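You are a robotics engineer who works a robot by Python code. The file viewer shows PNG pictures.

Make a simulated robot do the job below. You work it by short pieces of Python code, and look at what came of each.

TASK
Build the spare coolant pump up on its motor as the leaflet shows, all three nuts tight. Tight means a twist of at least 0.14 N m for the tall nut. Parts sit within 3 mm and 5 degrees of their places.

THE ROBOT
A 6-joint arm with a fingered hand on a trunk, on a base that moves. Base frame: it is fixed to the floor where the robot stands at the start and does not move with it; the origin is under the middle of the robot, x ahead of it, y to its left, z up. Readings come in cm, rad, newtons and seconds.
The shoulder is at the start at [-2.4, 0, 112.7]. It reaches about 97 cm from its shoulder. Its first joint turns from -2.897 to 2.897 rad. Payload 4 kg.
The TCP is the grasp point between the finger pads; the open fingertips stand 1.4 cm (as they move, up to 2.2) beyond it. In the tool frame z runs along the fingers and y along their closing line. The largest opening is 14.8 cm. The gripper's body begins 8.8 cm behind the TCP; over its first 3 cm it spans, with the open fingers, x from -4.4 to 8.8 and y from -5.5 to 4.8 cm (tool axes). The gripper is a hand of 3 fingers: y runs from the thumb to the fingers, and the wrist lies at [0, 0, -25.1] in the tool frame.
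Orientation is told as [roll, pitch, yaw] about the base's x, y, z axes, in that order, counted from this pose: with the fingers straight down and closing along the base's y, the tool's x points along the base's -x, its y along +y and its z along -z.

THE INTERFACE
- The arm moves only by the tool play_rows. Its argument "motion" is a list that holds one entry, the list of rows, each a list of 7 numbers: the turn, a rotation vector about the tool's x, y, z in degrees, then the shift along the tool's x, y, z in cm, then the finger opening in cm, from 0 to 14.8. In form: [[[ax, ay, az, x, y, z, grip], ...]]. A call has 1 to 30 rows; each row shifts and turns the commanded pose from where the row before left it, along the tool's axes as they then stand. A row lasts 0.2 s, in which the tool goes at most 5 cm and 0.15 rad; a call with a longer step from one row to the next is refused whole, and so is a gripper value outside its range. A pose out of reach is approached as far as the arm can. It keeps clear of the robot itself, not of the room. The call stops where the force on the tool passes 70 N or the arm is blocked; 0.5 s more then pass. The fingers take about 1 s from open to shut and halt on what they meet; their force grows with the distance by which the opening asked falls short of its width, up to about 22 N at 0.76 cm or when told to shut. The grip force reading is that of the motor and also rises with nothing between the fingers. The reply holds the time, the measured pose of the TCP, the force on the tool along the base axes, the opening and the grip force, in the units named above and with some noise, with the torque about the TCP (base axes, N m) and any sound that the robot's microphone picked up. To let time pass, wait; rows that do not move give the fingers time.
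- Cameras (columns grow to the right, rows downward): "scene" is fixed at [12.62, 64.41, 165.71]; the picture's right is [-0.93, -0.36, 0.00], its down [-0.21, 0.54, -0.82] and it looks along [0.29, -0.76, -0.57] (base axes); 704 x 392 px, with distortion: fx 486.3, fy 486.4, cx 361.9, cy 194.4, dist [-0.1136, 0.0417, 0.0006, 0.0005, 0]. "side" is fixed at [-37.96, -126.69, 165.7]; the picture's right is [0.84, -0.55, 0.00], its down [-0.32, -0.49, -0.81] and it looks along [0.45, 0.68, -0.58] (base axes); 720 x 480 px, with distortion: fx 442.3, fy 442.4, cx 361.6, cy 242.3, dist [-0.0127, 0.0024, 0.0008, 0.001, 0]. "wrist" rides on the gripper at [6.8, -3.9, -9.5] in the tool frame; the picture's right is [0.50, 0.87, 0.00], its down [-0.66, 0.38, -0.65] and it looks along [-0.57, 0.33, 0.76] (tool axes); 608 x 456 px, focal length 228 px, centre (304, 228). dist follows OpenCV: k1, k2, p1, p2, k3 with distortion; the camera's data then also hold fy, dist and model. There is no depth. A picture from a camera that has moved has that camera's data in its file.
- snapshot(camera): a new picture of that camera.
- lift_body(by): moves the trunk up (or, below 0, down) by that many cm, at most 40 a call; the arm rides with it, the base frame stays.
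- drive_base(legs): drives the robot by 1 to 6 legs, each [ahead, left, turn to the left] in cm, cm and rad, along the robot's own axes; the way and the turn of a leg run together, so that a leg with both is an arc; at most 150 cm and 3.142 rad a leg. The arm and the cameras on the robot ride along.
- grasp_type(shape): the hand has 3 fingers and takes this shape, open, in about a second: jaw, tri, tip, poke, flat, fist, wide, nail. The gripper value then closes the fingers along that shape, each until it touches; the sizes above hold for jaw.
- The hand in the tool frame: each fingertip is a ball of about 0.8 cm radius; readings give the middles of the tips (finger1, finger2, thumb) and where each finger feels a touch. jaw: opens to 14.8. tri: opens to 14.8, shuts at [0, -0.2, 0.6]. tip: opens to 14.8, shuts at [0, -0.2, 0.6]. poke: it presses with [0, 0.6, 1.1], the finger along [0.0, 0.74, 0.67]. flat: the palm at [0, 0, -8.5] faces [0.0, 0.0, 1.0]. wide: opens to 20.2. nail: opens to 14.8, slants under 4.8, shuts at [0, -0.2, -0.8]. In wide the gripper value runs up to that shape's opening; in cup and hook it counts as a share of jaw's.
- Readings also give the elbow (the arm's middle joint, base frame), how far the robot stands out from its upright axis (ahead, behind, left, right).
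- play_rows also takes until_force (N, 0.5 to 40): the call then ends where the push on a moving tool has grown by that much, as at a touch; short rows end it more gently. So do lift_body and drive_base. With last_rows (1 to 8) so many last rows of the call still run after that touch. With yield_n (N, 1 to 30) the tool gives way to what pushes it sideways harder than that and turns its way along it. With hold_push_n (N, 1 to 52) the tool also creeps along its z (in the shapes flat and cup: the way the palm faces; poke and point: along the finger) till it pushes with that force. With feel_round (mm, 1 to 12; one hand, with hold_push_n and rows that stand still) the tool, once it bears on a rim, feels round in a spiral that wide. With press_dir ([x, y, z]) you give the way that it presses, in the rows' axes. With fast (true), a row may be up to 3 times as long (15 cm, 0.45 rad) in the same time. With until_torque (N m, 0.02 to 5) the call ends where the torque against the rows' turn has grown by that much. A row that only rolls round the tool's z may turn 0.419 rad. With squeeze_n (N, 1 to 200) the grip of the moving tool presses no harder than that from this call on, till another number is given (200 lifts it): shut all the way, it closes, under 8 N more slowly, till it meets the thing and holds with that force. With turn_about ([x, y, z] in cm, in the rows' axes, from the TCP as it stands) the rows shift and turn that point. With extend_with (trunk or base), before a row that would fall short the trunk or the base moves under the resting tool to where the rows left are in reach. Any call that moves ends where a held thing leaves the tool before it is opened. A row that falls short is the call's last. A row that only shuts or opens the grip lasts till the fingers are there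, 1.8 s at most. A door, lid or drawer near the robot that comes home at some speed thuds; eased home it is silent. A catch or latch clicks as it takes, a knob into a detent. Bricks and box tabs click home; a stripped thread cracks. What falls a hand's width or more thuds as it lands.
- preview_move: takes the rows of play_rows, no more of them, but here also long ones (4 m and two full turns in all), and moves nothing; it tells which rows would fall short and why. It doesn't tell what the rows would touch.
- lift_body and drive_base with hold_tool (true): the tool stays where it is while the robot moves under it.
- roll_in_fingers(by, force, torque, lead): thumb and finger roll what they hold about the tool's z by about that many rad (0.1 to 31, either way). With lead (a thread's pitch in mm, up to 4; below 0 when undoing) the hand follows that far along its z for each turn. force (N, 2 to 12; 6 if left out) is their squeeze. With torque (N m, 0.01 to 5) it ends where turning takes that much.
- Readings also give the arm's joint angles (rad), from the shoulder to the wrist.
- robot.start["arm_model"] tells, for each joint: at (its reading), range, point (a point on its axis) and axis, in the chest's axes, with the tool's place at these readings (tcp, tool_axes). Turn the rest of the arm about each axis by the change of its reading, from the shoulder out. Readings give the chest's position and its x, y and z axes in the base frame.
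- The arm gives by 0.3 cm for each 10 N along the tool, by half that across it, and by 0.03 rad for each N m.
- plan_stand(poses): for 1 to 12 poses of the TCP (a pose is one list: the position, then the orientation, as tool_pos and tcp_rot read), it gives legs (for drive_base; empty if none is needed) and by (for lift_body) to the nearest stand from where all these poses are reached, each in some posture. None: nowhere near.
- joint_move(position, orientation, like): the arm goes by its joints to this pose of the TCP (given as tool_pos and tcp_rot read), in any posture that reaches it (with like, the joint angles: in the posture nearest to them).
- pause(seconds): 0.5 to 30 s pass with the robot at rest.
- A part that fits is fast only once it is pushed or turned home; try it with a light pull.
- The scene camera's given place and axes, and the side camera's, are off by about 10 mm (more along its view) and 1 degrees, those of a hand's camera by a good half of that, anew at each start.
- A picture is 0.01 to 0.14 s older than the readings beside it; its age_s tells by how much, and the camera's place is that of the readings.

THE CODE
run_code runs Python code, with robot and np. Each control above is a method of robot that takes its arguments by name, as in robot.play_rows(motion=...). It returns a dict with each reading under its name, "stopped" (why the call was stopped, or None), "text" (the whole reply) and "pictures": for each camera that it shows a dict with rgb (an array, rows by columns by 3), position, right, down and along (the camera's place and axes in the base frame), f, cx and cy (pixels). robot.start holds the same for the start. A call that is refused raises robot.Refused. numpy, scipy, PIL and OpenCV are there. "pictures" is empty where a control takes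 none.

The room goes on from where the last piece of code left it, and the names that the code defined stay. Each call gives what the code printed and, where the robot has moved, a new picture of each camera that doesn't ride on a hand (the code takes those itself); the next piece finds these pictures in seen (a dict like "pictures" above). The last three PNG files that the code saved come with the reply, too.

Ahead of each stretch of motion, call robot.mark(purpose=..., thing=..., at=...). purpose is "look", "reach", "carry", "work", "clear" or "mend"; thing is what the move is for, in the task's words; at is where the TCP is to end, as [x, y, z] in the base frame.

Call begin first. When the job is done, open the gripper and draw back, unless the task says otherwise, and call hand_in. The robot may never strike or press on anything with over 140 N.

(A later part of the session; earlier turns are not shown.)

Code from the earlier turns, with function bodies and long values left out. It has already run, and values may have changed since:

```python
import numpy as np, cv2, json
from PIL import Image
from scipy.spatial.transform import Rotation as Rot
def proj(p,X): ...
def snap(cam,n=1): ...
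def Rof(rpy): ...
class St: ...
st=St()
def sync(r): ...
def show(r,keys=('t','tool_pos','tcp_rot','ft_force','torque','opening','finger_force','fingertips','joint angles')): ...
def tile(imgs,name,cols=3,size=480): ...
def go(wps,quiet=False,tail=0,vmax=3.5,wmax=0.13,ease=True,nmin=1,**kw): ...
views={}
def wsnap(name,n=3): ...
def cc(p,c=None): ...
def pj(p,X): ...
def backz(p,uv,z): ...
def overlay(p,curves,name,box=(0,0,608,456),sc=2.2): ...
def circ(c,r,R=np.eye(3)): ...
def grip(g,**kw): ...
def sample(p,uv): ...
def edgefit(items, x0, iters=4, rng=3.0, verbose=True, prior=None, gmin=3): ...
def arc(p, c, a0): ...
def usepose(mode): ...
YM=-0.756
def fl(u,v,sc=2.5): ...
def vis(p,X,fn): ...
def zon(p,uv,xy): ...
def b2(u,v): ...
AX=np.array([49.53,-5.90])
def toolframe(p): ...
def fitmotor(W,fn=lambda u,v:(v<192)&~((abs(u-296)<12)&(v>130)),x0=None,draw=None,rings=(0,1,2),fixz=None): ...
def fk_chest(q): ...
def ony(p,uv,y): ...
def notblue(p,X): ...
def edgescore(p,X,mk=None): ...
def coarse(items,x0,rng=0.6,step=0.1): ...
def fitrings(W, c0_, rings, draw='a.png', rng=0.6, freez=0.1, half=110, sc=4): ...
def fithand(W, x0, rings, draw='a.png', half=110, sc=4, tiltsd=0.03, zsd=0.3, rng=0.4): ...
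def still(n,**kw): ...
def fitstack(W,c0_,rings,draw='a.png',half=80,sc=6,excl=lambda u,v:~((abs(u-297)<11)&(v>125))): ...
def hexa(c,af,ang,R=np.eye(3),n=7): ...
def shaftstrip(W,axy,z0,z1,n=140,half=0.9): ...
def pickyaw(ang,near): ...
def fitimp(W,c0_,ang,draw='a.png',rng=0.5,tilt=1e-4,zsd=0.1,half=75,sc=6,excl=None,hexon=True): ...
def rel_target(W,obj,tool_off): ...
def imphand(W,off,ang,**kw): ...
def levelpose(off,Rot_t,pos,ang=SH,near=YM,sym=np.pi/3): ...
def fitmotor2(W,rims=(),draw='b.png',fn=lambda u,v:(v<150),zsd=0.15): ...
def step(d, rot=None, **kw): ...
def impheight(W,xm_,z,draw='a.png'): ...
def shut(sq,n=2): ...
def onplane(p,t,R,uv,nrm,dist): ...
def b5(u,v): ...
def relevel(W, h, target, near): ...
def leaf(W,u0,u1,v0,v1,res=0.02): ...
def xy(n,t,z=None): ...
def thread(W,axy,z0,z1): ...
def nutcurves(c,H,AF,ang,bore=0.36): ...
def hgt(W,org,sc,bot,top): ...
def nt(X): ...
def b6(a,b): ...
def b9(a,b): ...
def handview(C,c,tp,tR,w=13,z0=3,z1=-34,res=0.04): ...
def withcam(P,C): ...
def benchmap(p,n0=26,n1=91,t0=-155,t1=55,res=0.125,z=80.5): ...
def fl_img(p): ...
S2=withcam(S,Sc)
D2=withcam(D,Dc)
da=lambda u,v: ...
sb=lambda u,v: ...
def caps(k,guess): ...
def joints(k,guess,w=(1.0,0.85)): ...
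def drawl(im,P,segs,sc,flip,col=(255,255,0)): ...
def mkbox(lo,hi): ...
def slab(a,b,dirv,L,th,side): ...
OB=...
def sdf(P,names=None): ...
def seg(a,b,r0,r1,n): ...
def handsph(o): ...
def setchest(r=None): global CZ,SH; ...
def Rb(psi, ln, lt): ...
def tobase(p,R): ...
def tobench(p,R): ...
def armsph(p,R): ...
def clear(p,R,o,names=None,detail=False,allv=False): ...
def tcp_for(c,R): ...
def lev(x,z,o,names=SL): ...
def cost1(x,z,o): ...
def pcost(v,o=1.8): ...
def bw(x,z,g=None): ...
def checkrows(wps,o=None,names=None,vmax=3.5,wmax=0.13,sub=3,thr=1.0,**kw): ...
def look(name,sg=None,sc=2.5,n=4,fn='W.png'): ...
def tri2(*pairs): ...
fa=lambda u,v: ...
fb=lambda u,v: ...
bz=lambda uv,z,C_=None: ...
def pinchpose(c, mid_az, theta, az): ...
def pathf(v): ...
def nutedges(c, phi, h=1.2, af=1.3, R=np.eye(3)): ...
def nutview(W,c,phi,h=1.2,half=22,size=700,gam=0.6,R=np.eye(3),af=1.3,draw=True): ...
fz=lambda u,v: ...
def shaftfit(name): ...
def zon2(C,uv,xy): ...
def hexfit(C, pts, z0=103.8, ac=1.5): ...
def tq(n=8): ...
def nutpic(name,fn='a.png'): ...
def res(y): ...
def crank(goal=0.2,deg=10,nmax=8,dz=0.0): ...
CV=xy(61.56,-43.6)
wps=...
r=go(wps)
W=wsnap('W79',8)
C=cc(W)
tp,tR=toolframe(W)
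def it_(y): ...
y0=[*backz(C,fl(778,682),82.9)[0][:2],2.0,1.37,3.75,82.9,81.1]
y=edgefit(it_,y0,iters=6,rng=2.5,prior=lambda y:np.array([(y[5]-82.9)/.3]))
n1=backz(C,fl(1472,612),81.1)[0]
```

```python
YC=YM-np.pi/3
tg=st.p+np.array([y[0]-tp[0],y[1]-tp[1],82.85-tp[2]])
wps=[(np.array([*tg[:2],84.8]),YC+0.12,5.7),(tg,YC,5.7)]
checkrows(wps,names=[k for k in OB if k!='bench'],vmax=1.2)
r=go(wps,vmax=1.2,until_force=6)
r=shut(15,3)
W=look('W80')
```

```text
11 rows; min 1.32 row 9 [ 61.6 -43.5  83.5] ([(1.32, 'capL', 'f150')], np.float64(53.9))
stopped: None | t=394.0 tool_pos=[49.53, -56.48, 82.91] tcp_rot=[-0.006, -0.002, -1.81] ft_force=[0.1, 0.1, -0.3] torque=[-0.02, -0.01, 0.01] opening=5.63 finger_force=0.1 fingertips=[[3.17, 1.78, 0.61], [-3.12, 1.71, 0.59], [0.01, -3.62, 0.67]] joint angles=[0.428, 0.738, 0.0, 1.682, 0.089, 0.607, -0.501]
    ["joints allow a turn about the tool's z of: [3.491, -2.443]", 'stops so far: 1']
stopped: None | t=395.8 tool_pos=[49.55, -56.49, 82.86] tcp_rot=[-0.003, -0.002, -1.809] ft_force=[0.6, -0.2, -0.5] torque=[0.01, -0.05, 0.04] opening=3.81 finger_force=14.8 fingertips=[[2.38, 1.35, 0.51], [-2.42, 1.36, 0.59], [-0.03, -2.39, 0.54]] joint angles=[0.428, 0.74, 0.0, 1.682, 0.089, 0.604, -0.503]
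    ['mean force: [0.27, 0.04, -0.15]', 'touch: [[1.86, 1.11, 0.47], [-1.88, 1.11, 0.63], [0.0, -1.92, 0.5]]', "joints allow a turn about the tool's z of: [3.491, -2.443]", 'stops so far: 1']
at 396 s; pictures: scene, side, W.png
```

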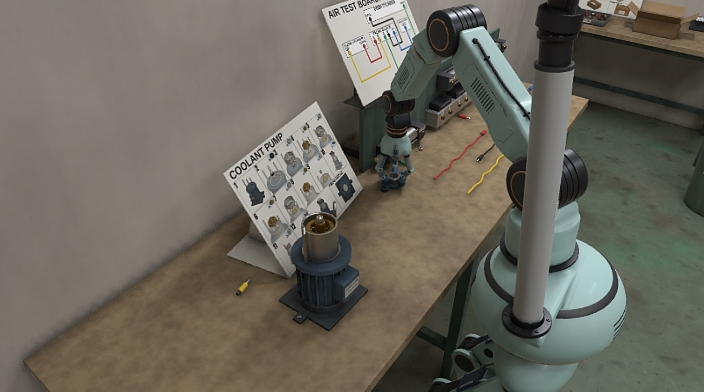

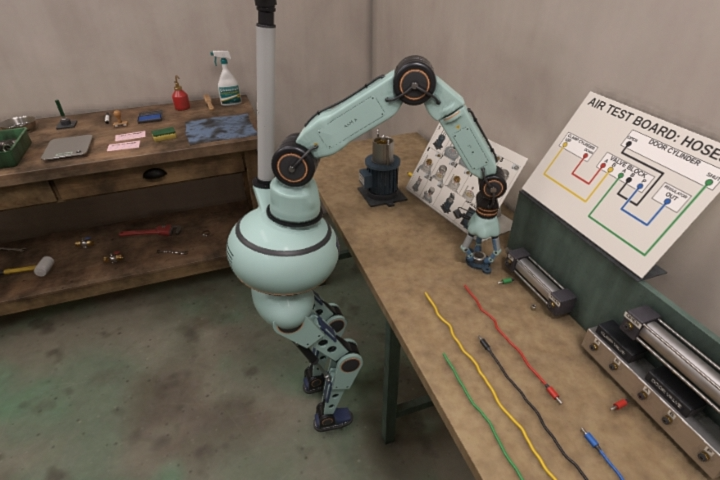

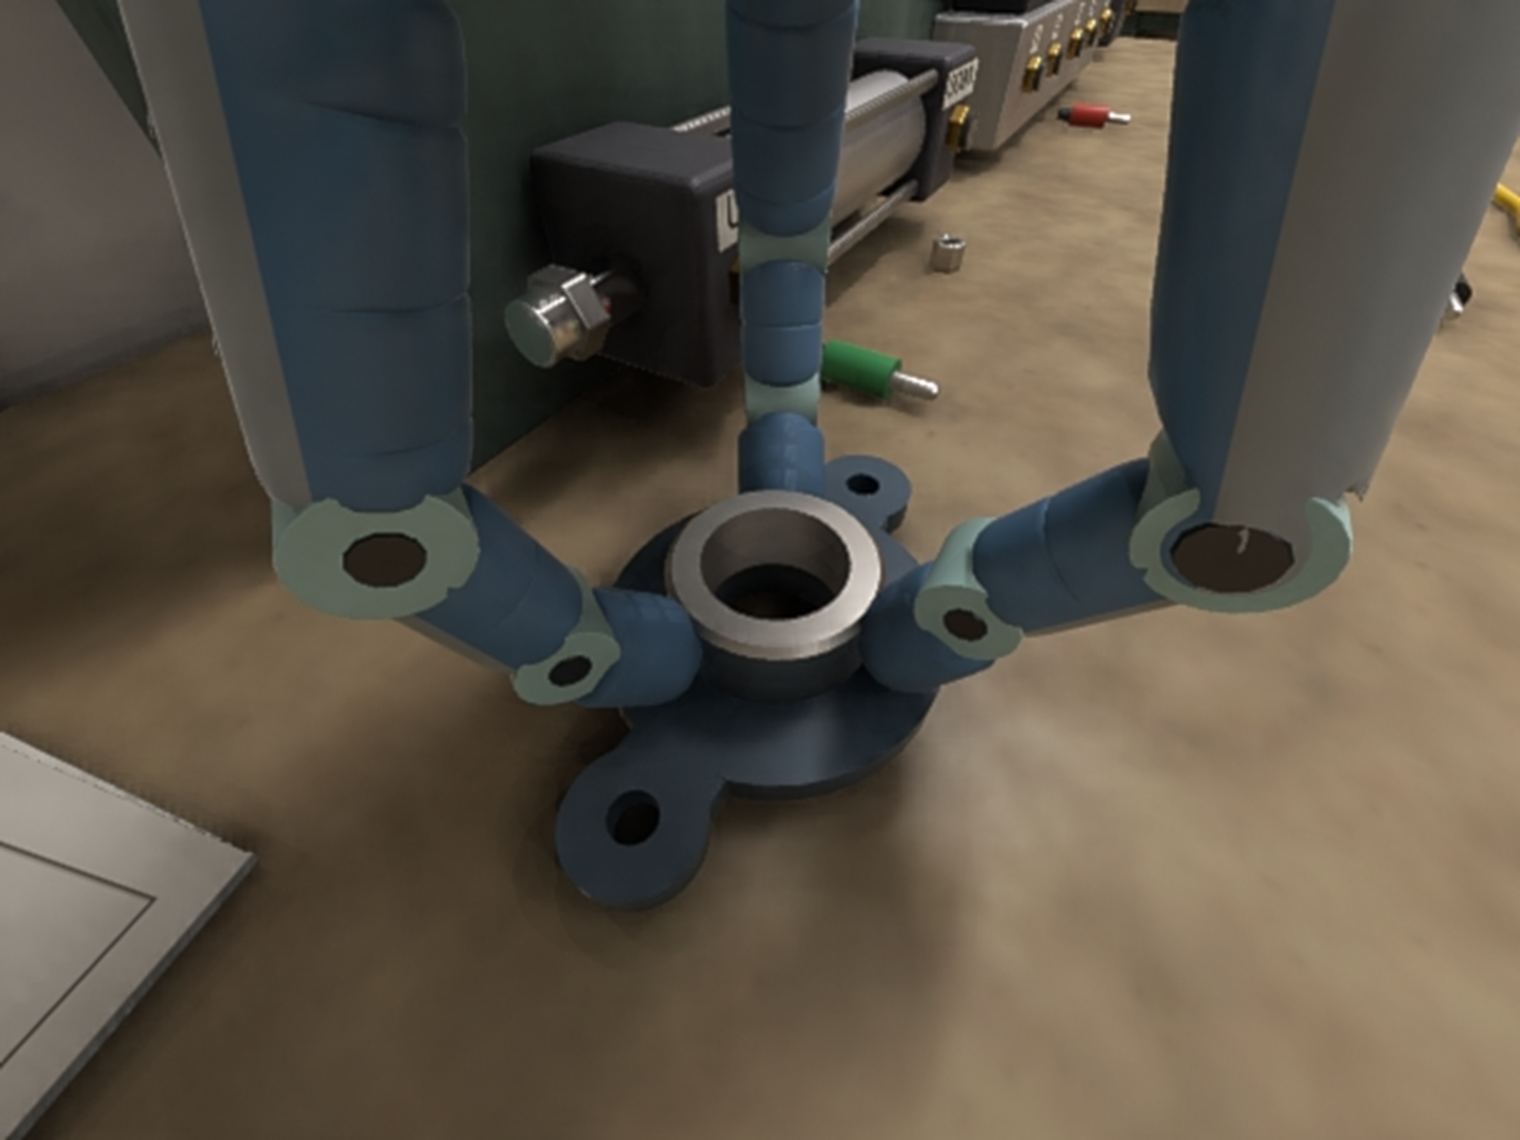

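```python
W=wsnap('W80',8);usepose('pic');C=cc(W);tp,tR=toolframe(W)
def covercurves(y,tp,tR,g):
    # y: centre x,y,z of plate top (tool frame), tilt x,y, ear azimuth; g: hole r, ear r, collar in r, collar top out r, collar height, hole spacing
    Q=Rot.from_rotvec([y[3],y[4],0]).as_matrix()@Rot.from_rotvec([0,0,y[5]]).as_matrix();a=np.radians(np.arange(0,360,7.5));u=np.c_[np.cos(a),np.sin(a),0*a]
    f=lambda P:(P@Q.T+y[:3])@tR.T+tp
    return [f(u*g[0]+[g[5],0,0]),f(u*g[0]-[g[5],0,0]),f(u*g[1]+[g[5],0,0]),f(u*g[1]-[g[5],0,0]),f(u*g[2]-[0,0,g[4]])],a
def fitcover(W,y0,g,free=False,draw='b.png'):
    C=cc(W);tp,tR=toolframe(W)
    def it_(v):
        X,a=covercurves(v[:6],tp,tR,v[6:] if free else g)
        uv=[pj(C,q)[0] for q in X]
        m=[None,None,(np.cos(a)>-0.3)&(uv[2][:,1]>np.median(uv[2][:,1])-4),(np.cos(a)<0.3)&(uv[3][:,1]>np.median(uv[3][:,1])+2),None]
        return [(C,q,k) for q,k in zip(X,m)]
    v=edgefit(it_,np.r_[y0,g] if free else y0,iters=6,rng=2.5,prior=(lambda v:np.r_[(v[3:5]-y0[3:5])/.002,(v[11]-5)/.01]) if free else None)
    if draw: overlay(C,[(pj(C,X if m is None else X[m])[0],(255,0,0)) for p,X,m in it_(v)],draw,(220,80,400,290),5)
    return v
h1=tR.T@(backz(C,fl(633,816),81.1)[0]-tp);h2=tR.T@(backz(C,fl(863,484),81.1)[0]-tp);print(h1,h2,np.linalg.norm(h1-h2))
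y0=np.array([*((h1+h2)/2),0,0,np.arctan2(*(h1-h2)[1::-1])]);tl=np.cross([0,0,1],tR.T@[0,0,-1]);y0[3:5]=tl[:2]
v=fitcover(W,y0,[0.45,1.3,1.43,2.0,1.85,5.0],free=True);yc0=v[:6];gc=v[6:]
n1=backz(C,fl(949,240),81.1)[0];print('nut1',nt(n1))
Image.fromarray(np.hstack([nutview(W,n1-[0,0,1.1],8-13.4,h=1.1,draw=d,half=14,gam=.9) for d in (False,True)])).save('a.png')
```

```text
[5.04 0.13 1.59] [-4.78  0.15  1.6 ] 9.820044930652479
fit [0.024, 0.213, 1.786, -0.006, 0.001, -0.003, 0.453, 1.298, 1.479, -5.972, 1.804, 5.0] n 172 med 0.104
nut1 [ 64.7  -66.24  81.1 ]
at 396 s; pictures: b.png, a.png
```

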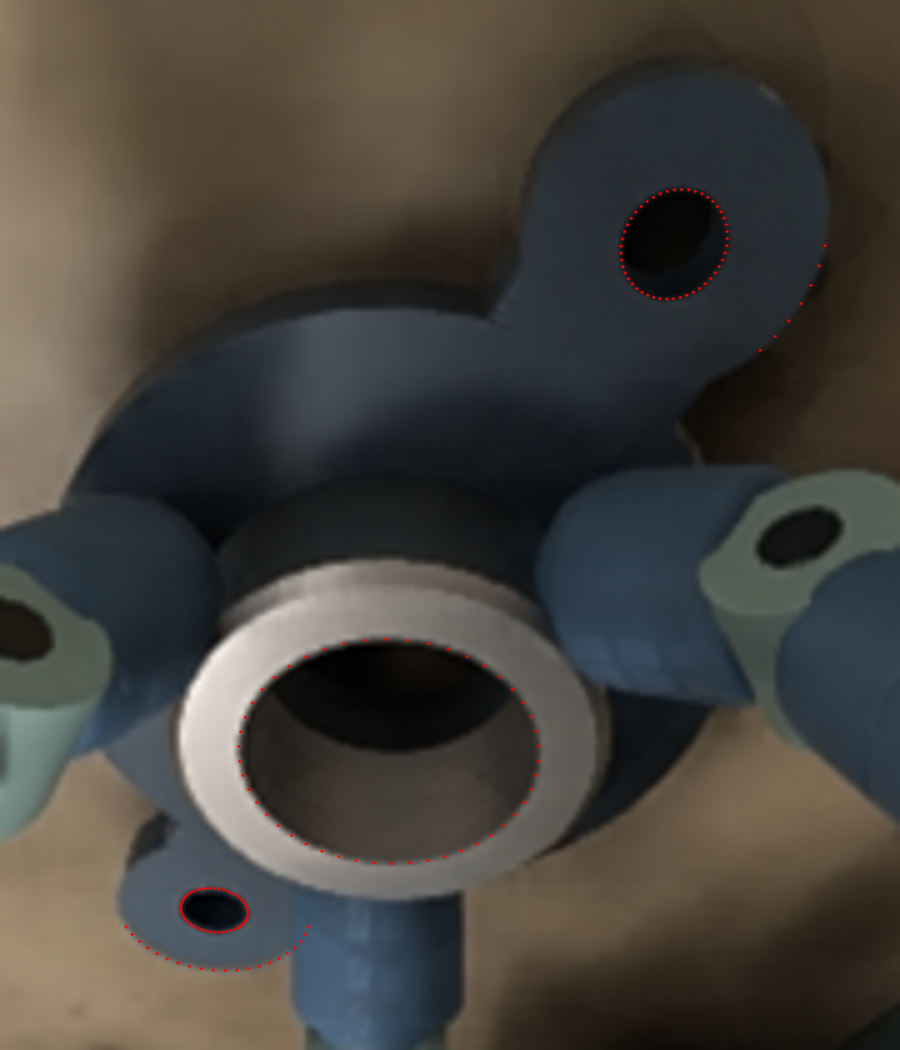

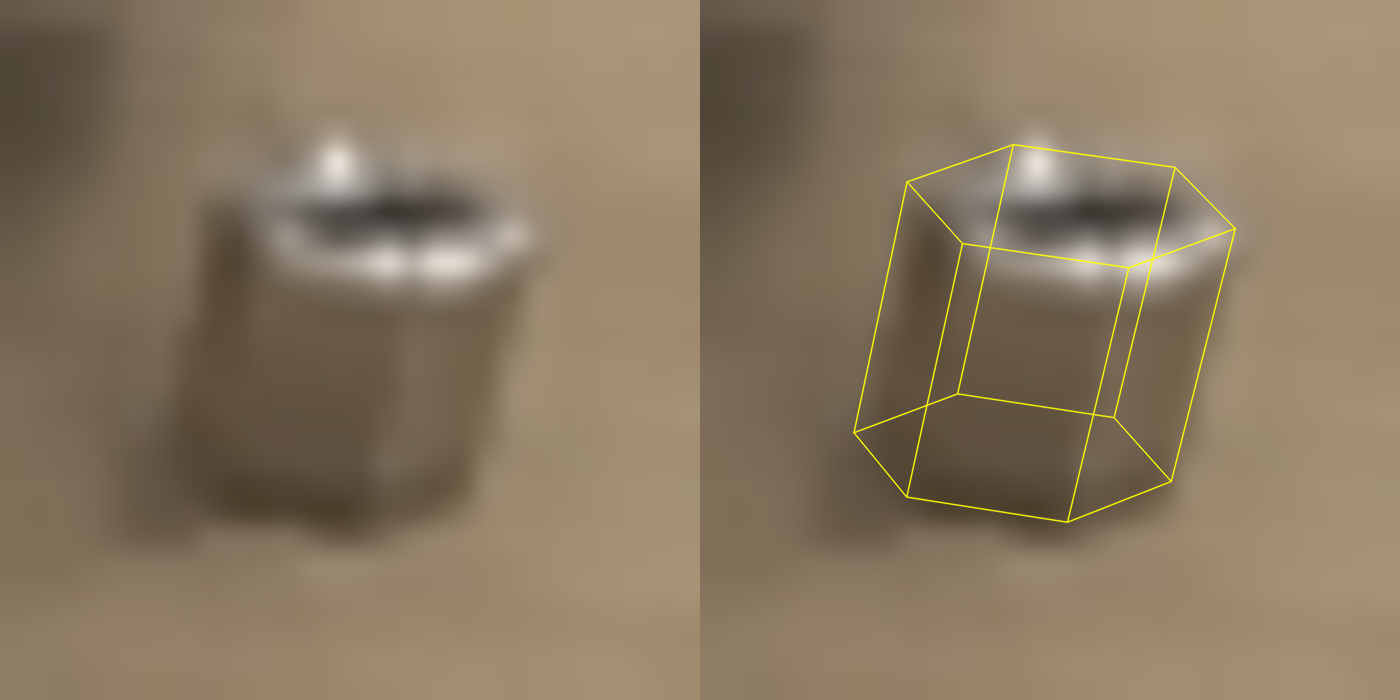

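```python
robot.mark(purpose='carry',thing='cover',at=[float(AX[0]),float(AX[1]),104.5])
Rc_=Rof([0,0,YC]);tg=np.array([AX[0],AX[1],108.3])-Rc_@[yc0[0],yc0[1],0]
wps=[(st.p+[-0.2,0,3],None,0),(np.array([46.5,-46,98]),None,0),(np.array([47,-24,109]),None,0),(tg+[0,-3,1.0],None,0),(tg,YC,0)]
checkrows(wps,names=[k for k in OB if k!='bench'],o=4,vmax=3)
r=go(wps,vmax=3,tail=2)
W=look('W81',n=8)
```

```text
23 rows; min 1.85 row 0 [ 61.6 -43.6  83.2] ([(1.85, 'capL', 'f150')], np.float64(53.9))
stopped: None | t=401.0 tool_pos=[49.46, -5.83, 108.51] tcp_rot=[-0.005, -0.002, -1.809] ft_force=[-0.3, -0.4, -4.3] torque=[0.01, -0.02, 0.02] opening=3.81 finger_force=15.1 fingertips=[[2.38, 1.35, 0.51], [-2.42, 1.36, 0.59], [-0.03, -2.39, 0.54]] joint angles=[-0.681, 0.164, 0.0, 1.834, -0.094, 1.047, 0.719]
    ['mean force: [0.13, 0.3, -4.47]', 'touch: [[1.84, 1.1, 0.53], [-1.87, 1.08, 0.51], [0.05, -1.91, 0.49]]', "joints allow a turn about the tool's z of: [2.269, -3.665]", 'stops so far: 1']
at 401 s; pictures: scene, side, W.png
```

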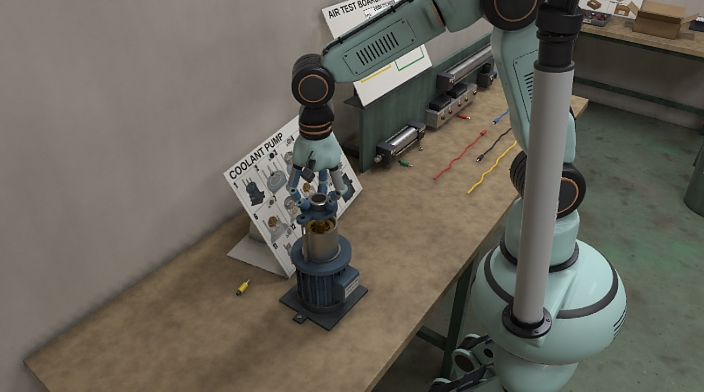

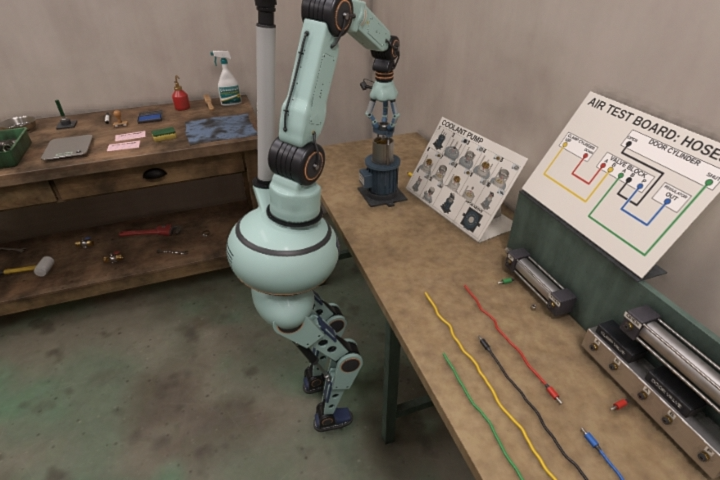

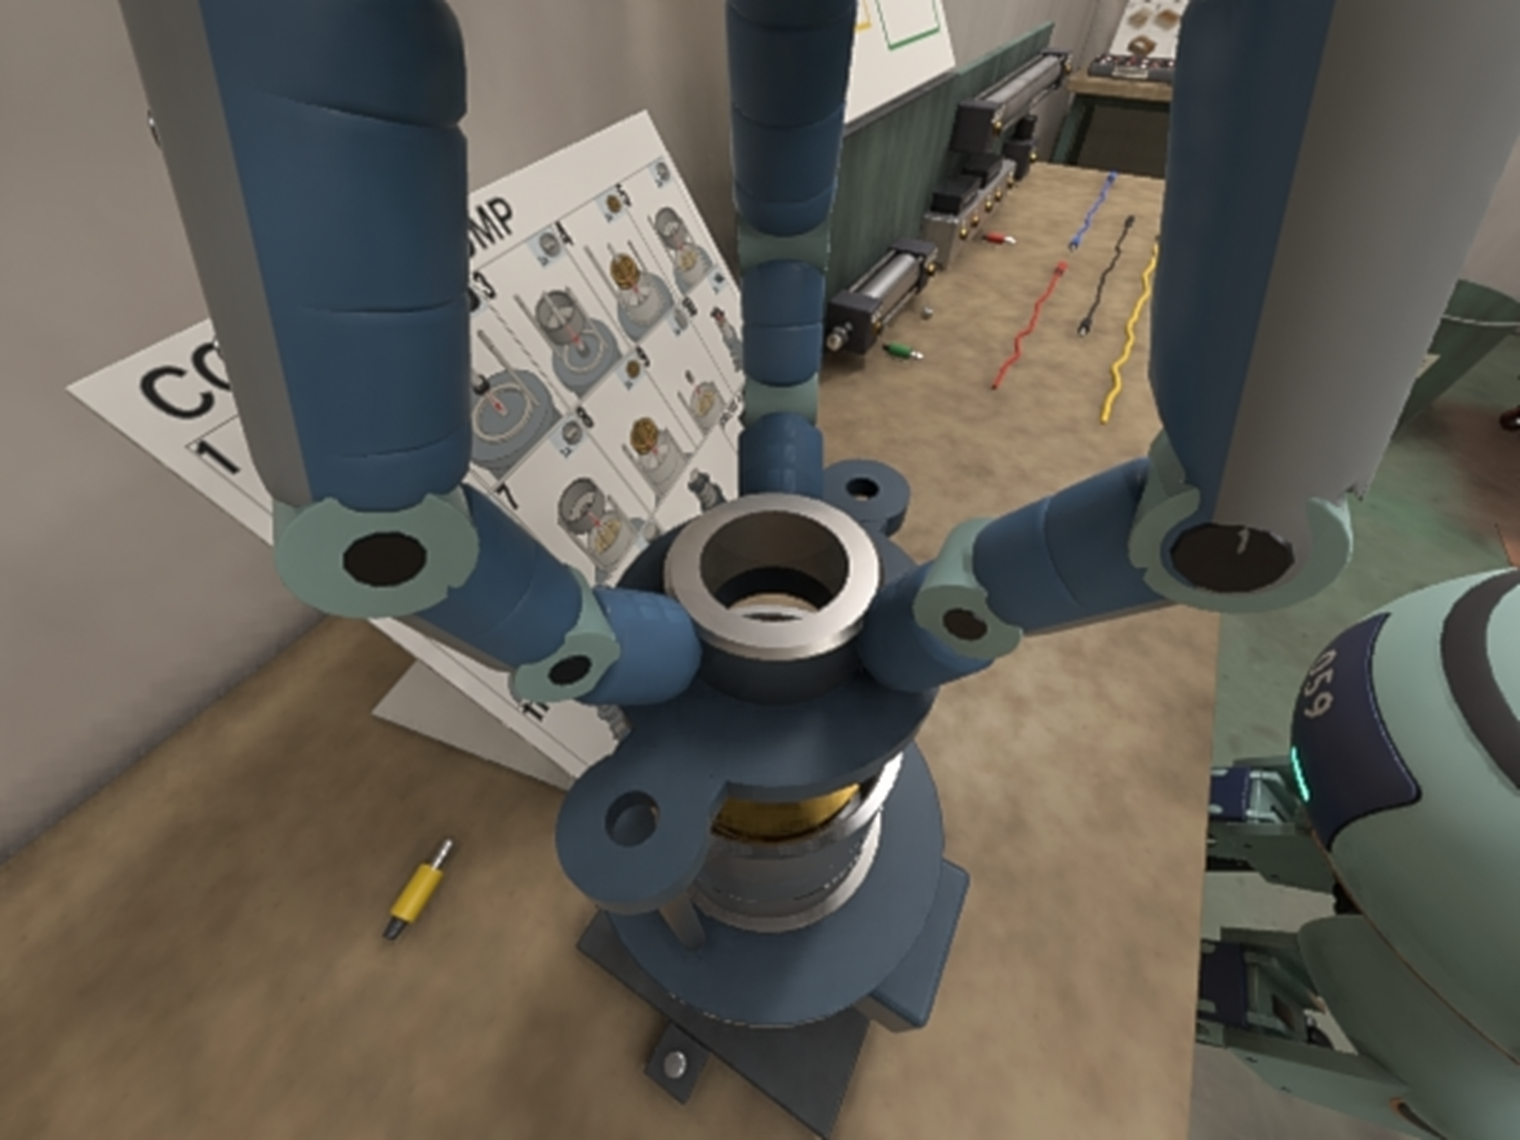

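```python
def studs(k,guess):
    Wk=views[k];Ck=cc(Wk);xk=fitmotor2(Wk,draw=None,fn=lambda u,v:(v<170));out=[]
    for uv in guess:
        P=backz(Ck,uv,xk[2]+9.85)[0]
        def it_(v): X=circ([v[0],v[1],xk[2]+9.85],v[2]);return [(Ck,X,None)]
        v=edgefit(it_,[*P[:2],0.3],iters=4,rng=1.5,verbose=False,prior=lambda v:np.array([(v[2]-.3)/.02]));out.append(v[:2]-xk[:2])
    d=out[0]-out[1];print(k,np.round(out,2).tolist(),'len',np.linalg.norm(d).round(2),'az',np.degrees(np.arctan2(d[1],d[0])).round(2),'mid',np.round((out[0]+out[1])/2,2))
studs('W64',[fl(562,627),fl(1000,626)]);studs('W69',[fl(617,740),fl(891,399)])
def coverstate(W,y0):
    C=cc(W);tp,tR=toolframe(W);v=fitcover(W,y0,gc)
    x=fitmotor2(W,draw=None,fn=lambda u,v:(v<135)&(u<330))
    Q=tR@Rot.from_rotvec([v[3],v[4],0]).as_matrix()@Rot.from_rotvec([0,0,v[5]]).as_matrix();c=tp+tR@v[:3]
    print('cover centre',c.round(2),'axis',x.round(2),'d',(x[:2]-c[:2]).round(2),'top over flange',round(c[2]-x[2],2),'ear az',np.degrees(np.arctan2(Q[1,0],Q[0,0])).round(2),'tilt',np.degrees(-Q[:2,2]).round(2));return v,x,c,Q
v,x,c,Q=coverstate(W,yc0)
```

```text
fit [49.663, -6.009, 94.585] n 47 med 0.204
W64 [[1.18, 4.87], [-1.21, -4.9]] len 10.06 az 76.24 mid [-0.02 -0.02]
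fit [49.564, -5.935, 94.576] n 39 med 0.314
W69 [[1.28, 4.8], [-1.11, -5.28]] len 10.37 az 76.64 mid [ 0.08 -0.24]
fit [0.046, 0.209, 1.85, 0.009, 0.011, -0.001] n 162 med 0.186
fit [49.516, -5.753, 94.504] n 27 med 0.129
cover centre [ 49.57  -5.86 106.48] axis [49.52 -5.75 94.5 ] d [-0.05  0.11] top over flange 11.97 ear az 76.49 tilt [ 0.77 -0.7 ]
at 401 s; pictures: b.png
```

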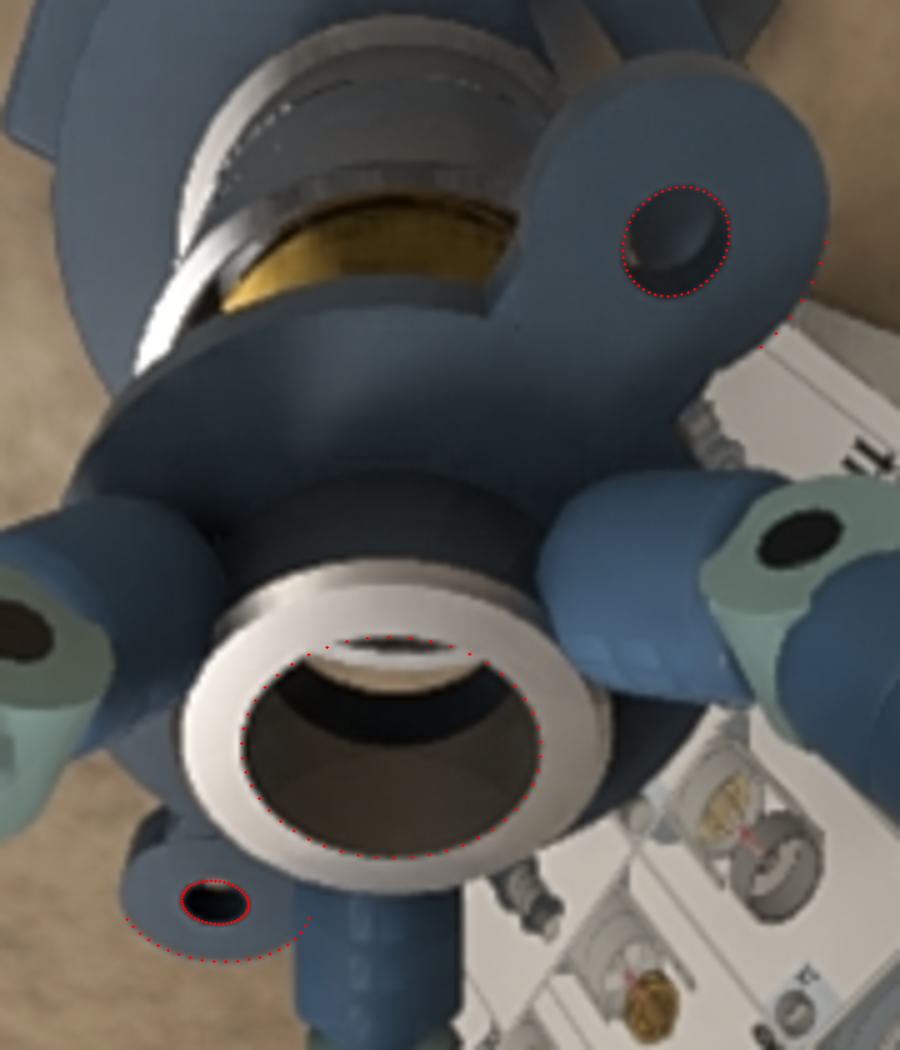

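```python
r=step([-0.05,0.11,-1.1],vmax=0.5,until_force=3,tail=1)
W=wsnap('W82',8);usepose('pic');v,x,c,Q=coverstate(W,v)
```

```text
stopped: None | t=402.2 tool_pos=[49.32, -5.69, 107.27] tcp_rot=[-0.005, -0.002, -1.809] ft_force=[0.3, 0.4, -4.0] torque=[0.02, 0.02, -0.01] opening=3.81 finger_force=15.0 fingertips=[[2.38, 1.35, 0.51], [-2.42, 1.36, 0.59], [-0.03, -2.39, 0.54]] joint angles=[-0.682, 0.18, 0.0, 1.854, -0.096, 1.014, 0.726]
    ['touch: [[1.92, 1.11, 0.45], [-1.96, 1.12, 0.59], [0.02, -1.94, 0.48]]', "joints allow a turn about the tool's z of: [2.269, -3.665]", 'stops so far: 1']
fit [0.037, 0.213, 1.855, 0.008, 0.007, -0.003] n 167 med 0.102
fit [49.55, -5.95, 94.547] n 26 med 0.25
cover centre [ 49.52  -5.81 105.35] axis [49.55 -5.95 94.55] d [ 0.03 -0.14] top over flange 10.8 ear az 76.59 tilt [ 0.74 -0.43]
at 402 s; pictures: scene, side, b.png
```

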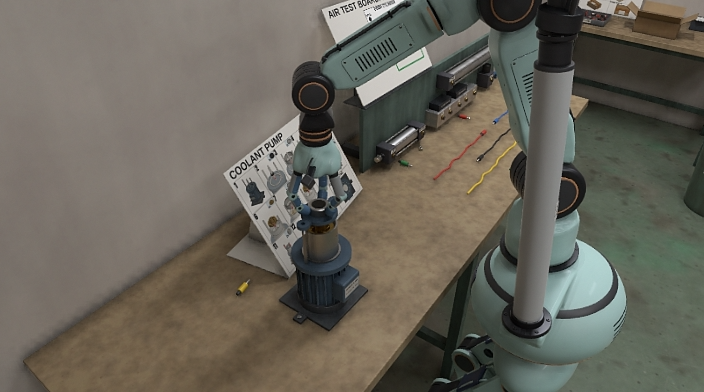

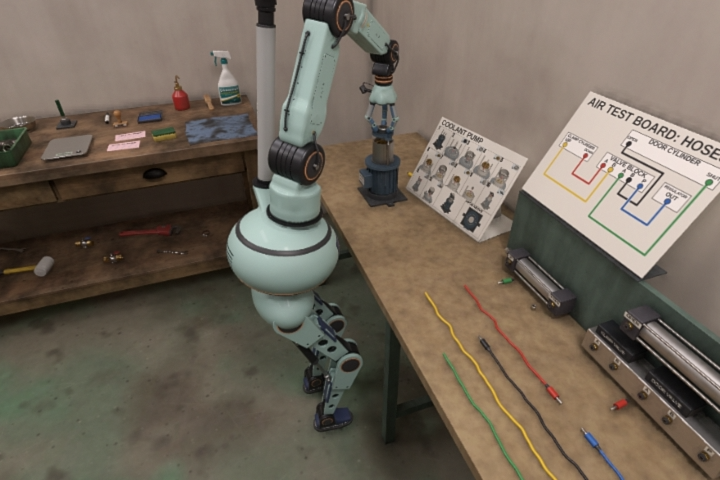

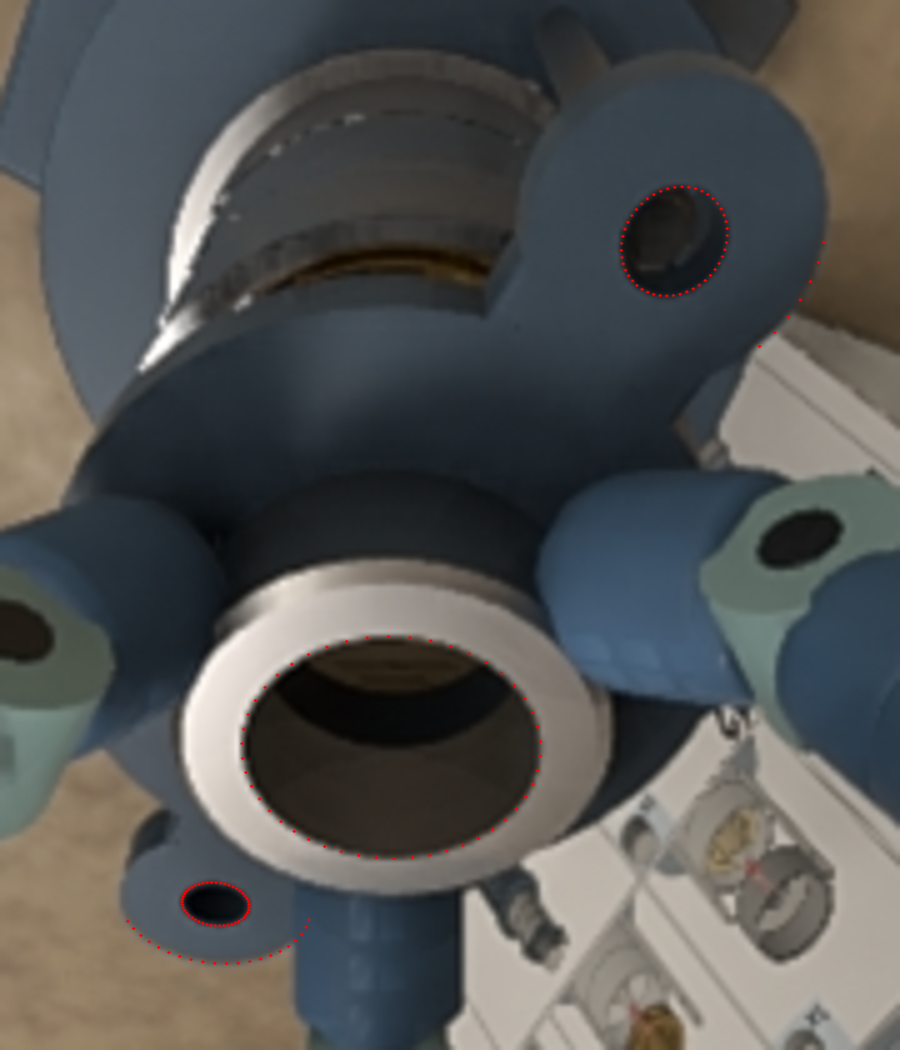

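```python
p0=st.p.copy()
r=go([(p0+[0.02,-0.1,-0.2],None,0),(p0+[0.02,-0.1,-3.4],None,0)],vmax=0.3,ease=False,until_force=6)
W=wsnap('W83',8);usepose('pic');v,x,c,Q=coverstate(W,v)
W=look('W83')
```

```text
stopped: stopped in row 11: the force on the tool changed by as much as was asked; the commanded pose now lies on the row's line, as far along as the tool got | t=404.9 tool_pos=[49.5, -5.7, 104.78] tcp_rot=[-0.003, -0.002, -1.809] ft_force=[-0.3, 0.1, -3.9] torque=[-0.02, -0.01, 0.04] opening=3.85 finger_force=15.4 fingertips=[[2.38, 1.35, 0.51], [-2.43, 1.49, 0.54], [-0.03, -2.39, 0.54]] joint angles=[-0.675, 0.209, 0.0, 1.888, -0.101, 0.948, 0.726]
    ['touch: [[1.97, 1.04, 0.51], [-1.91, 1.1, 0.53], [0.02, -1.87, 0.48]]', "joints allow a turn about the tool's z of: [2.269, -3.665]", 'stops so far: 1', "stopped in row 11: the force on the tool changed by as much as was asked; the commanded pose now lies on the row's line, as far along as the tool got"]
fit [-0.034, 0.278, 1.939, -0.007, -0.005, -0.003] n 146 med 0.251
fit [49.656, -5.92, 94.496] n 21 med 0.218
cover centre [ 49.72  -6.01 102.79] axis [49.66 -5.92 94.5 ] d [-0.07  0.09] top over flange 8.3 ear az 76.58 tilt [-0.09  0.32]
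at 405 s; pictures: scene, side, b.png, W.png
```

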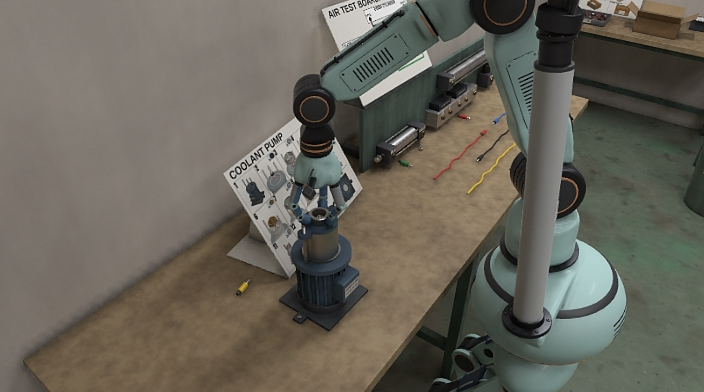

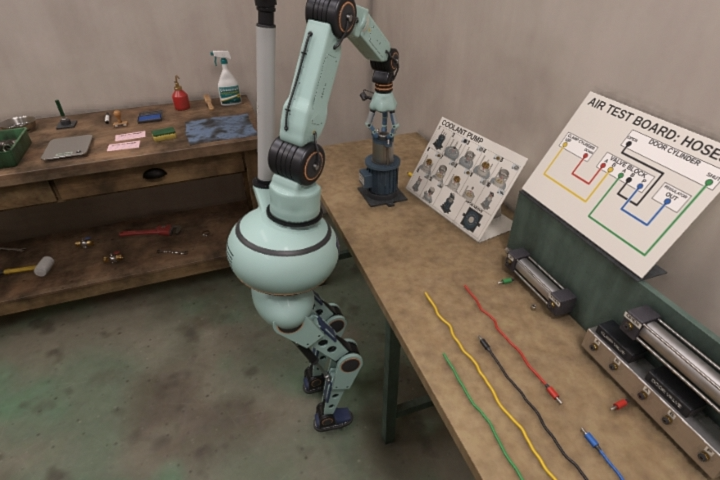

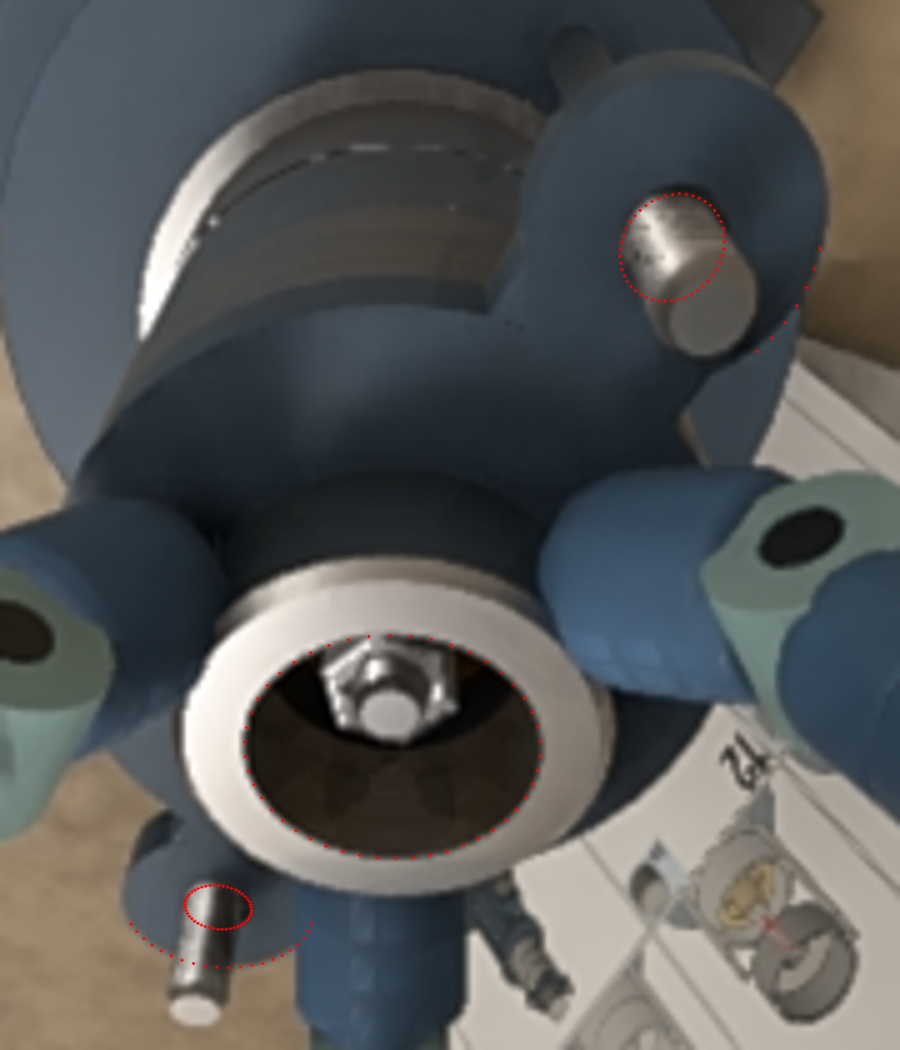

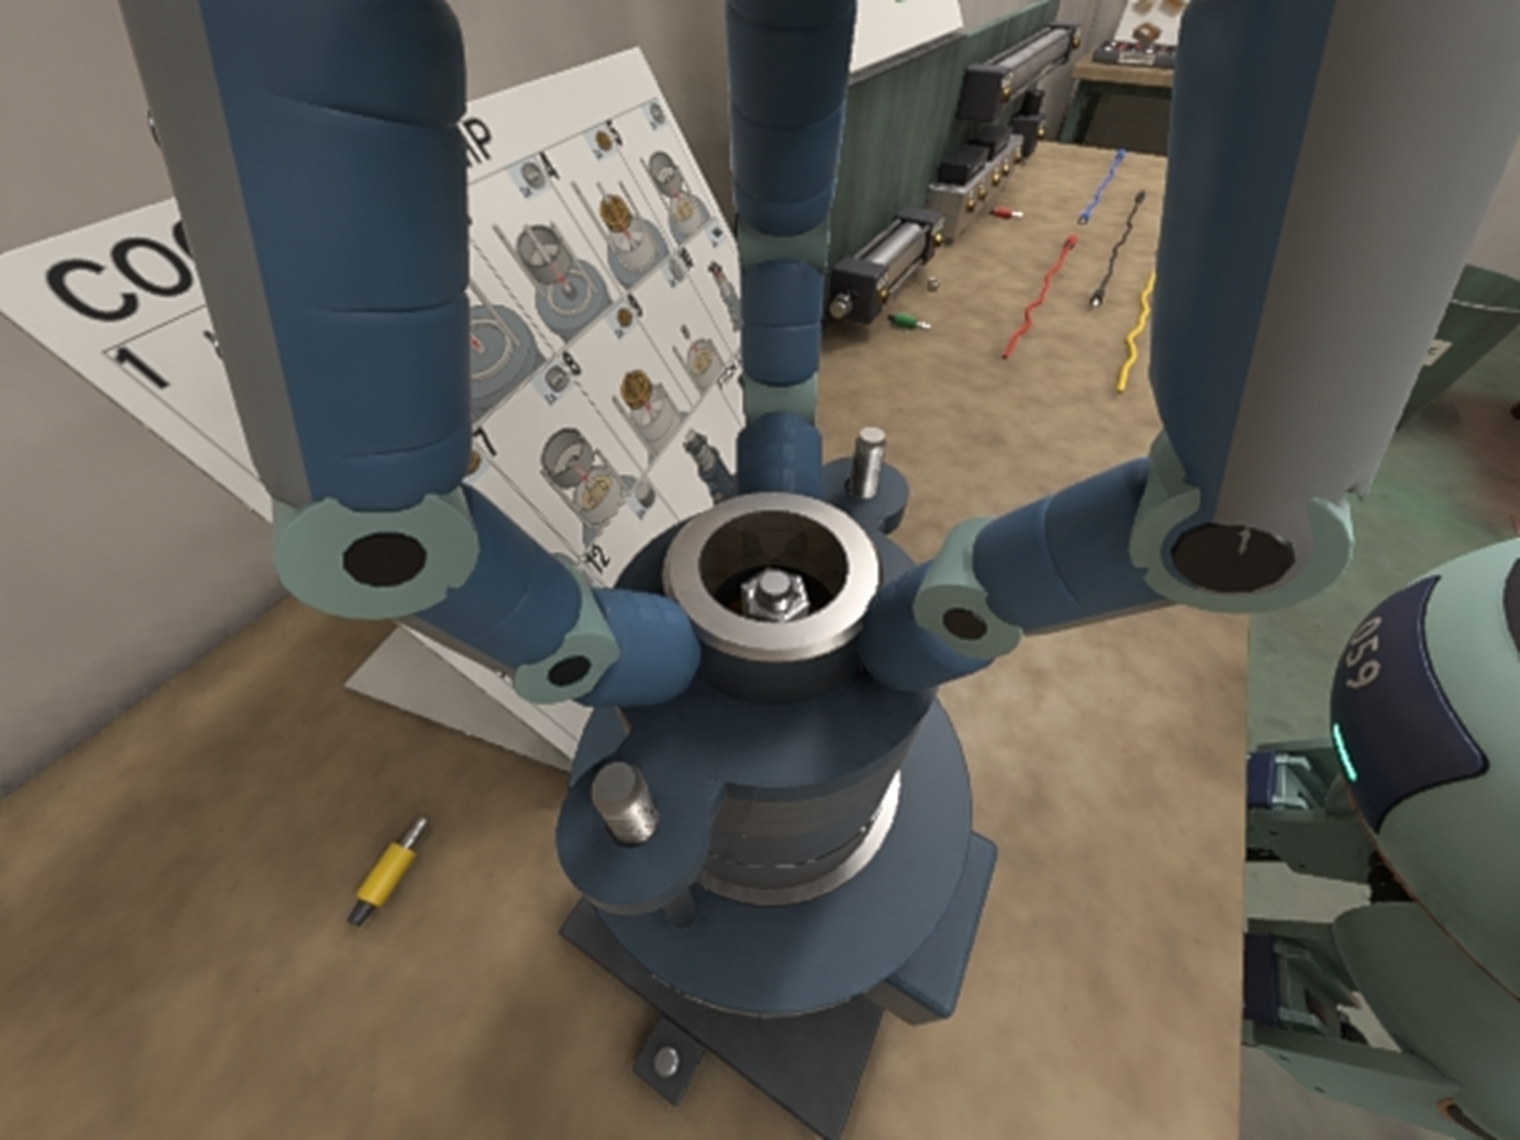

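```python
r=go([(st.p+[0,-0.08,-0.55],None,0)],vmax=0.2,ease=False,tail=2)
W=wsnap('W84',8);usepose('pic');C=cc(W);tp,tR=toolframe(W);x=fitmotor2(W,draw=None,fn=lambda u,v:(v<150)&(u<330));print(x,tp,tp[2]-1.85-x[2])
uv=proj(D2,[*AX,101])[0];D=snap('side',8);S=snap('scene',8);us=proj(S2,[*AX,101])[0]
tile([(D,uv,22),(S,us,30)],'a.png',cols=2,size=700)
```

```text
stopped: None | t=406.0 tool_pos=[49.3, -5.84, 104.75] tcp_rot=[0.003, 0.001, -1.807] ft_force=[-1.6, 1.8, 6.6] torque=[0.02, -0.06, -0.01] opening=3.9 finger_force=14.6 fingertips=[[2.38, 1.35, 0.51], [-2.3, 1.35, 0.49], [-0.03, -2.39, 0.54]] joint angles=[-0.674, 0.209, 0.0, 1.892, -0.099, 0.941, 0.724]
    ['mean force: [-0.96, 1.42, 6.71]', 'touch: [[1.92, 1.13, 0.51], [-1.87, 1.14, 0.54], [0.01, -1.94, 0.49]]', "joints allow a turn about the tool's z of: [2.269, -3.665]", 'stops so far: 1']
fit [49.544, -5.929, 94.488] n 21 med 0.12
[49.54 -5.93 94.49] [ 49.35  -5.95 104.6 ] 8.25895475423981
at 406 s; pictures: scene, side, a.png
```

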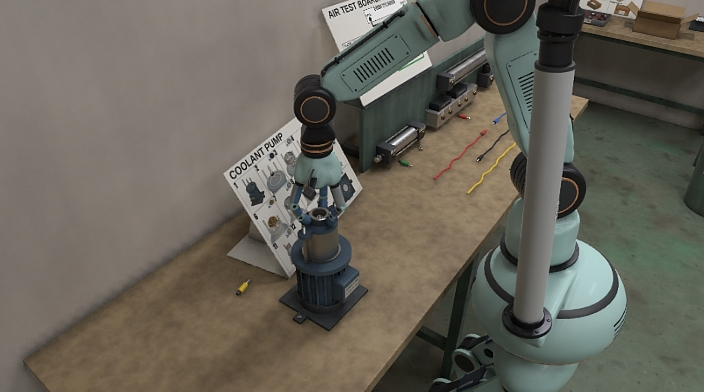

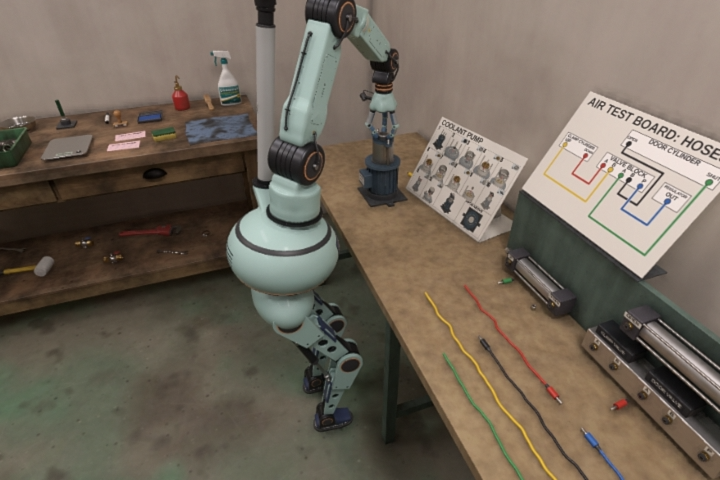

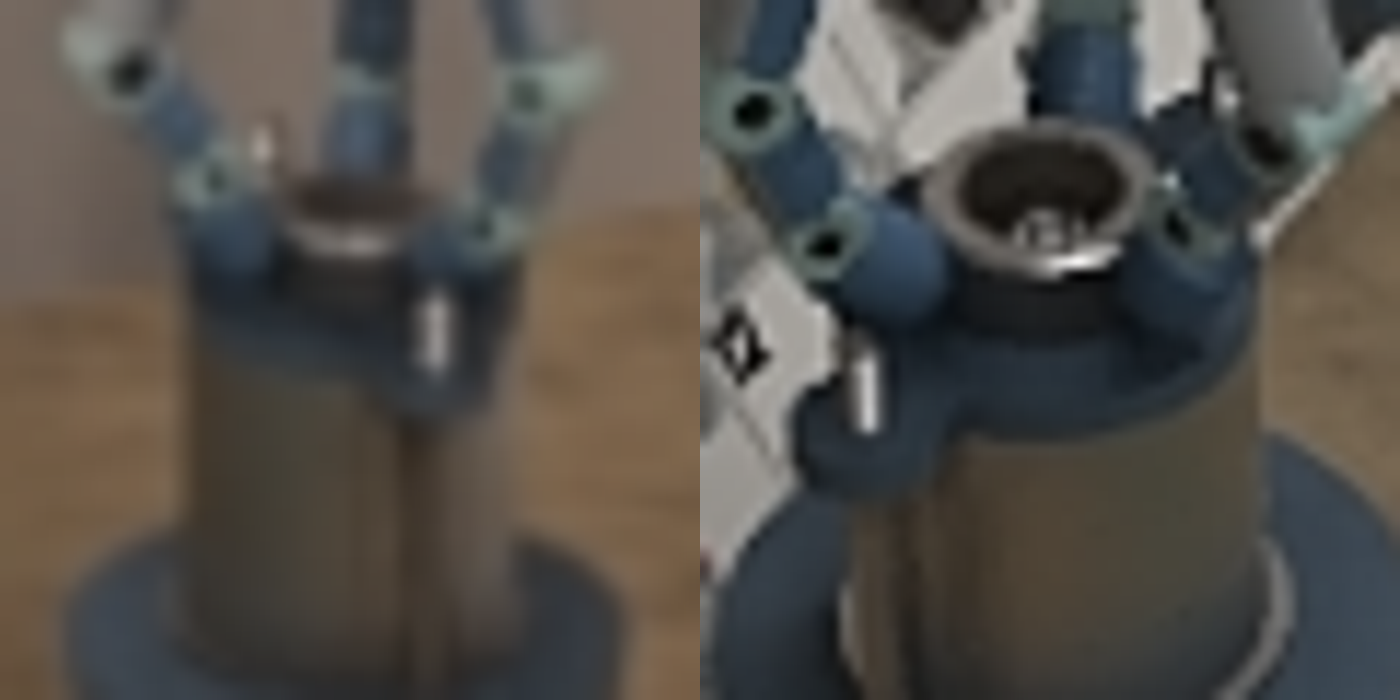

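```python
T=Image.new('RGB',(608*2,456))
T.paste(Image.fromarray(views['W13']['rgb'][::-1,::-1]),(0,0));T.paste(Image.fromarray(views['W1']['rgb'][::-1,::-1]),(608,0));T.save('a.png')
joints('W44',[(116,226,20),(197,280,10),(553,226,28),(430,265,12)])
joints('W79',[(133,225,20),(210,274,10),(530,225,28),(413,259,12)])
```

```text
W44 [(np.float64(6.18), np.float64(-4.44)), (np.float64(5.51), np.float64(-0.99)), (np.float64(6.48), np.float64(-4.6)), (np.float64(5.02), np.float64(-1.52))] [[3.59, 1.94, 0.59], [-3.85, 2.11, 0.57], [-0.03, -4.33, 0.62]]
W79 [(np.float64(5.89), np.float64(-4.31)), (np.float64(5.04), np.float64(-0.92)), (np.float64(6.14), np.float64(-4.41)), (np.float64(4.46), np.float64(-1.45))] [[3.17, 1.78, 0.61], [-3.12, 1.71, 0.59], [0.01, -3.62, 0.67]]
at 406 s; pictures: a.png
```

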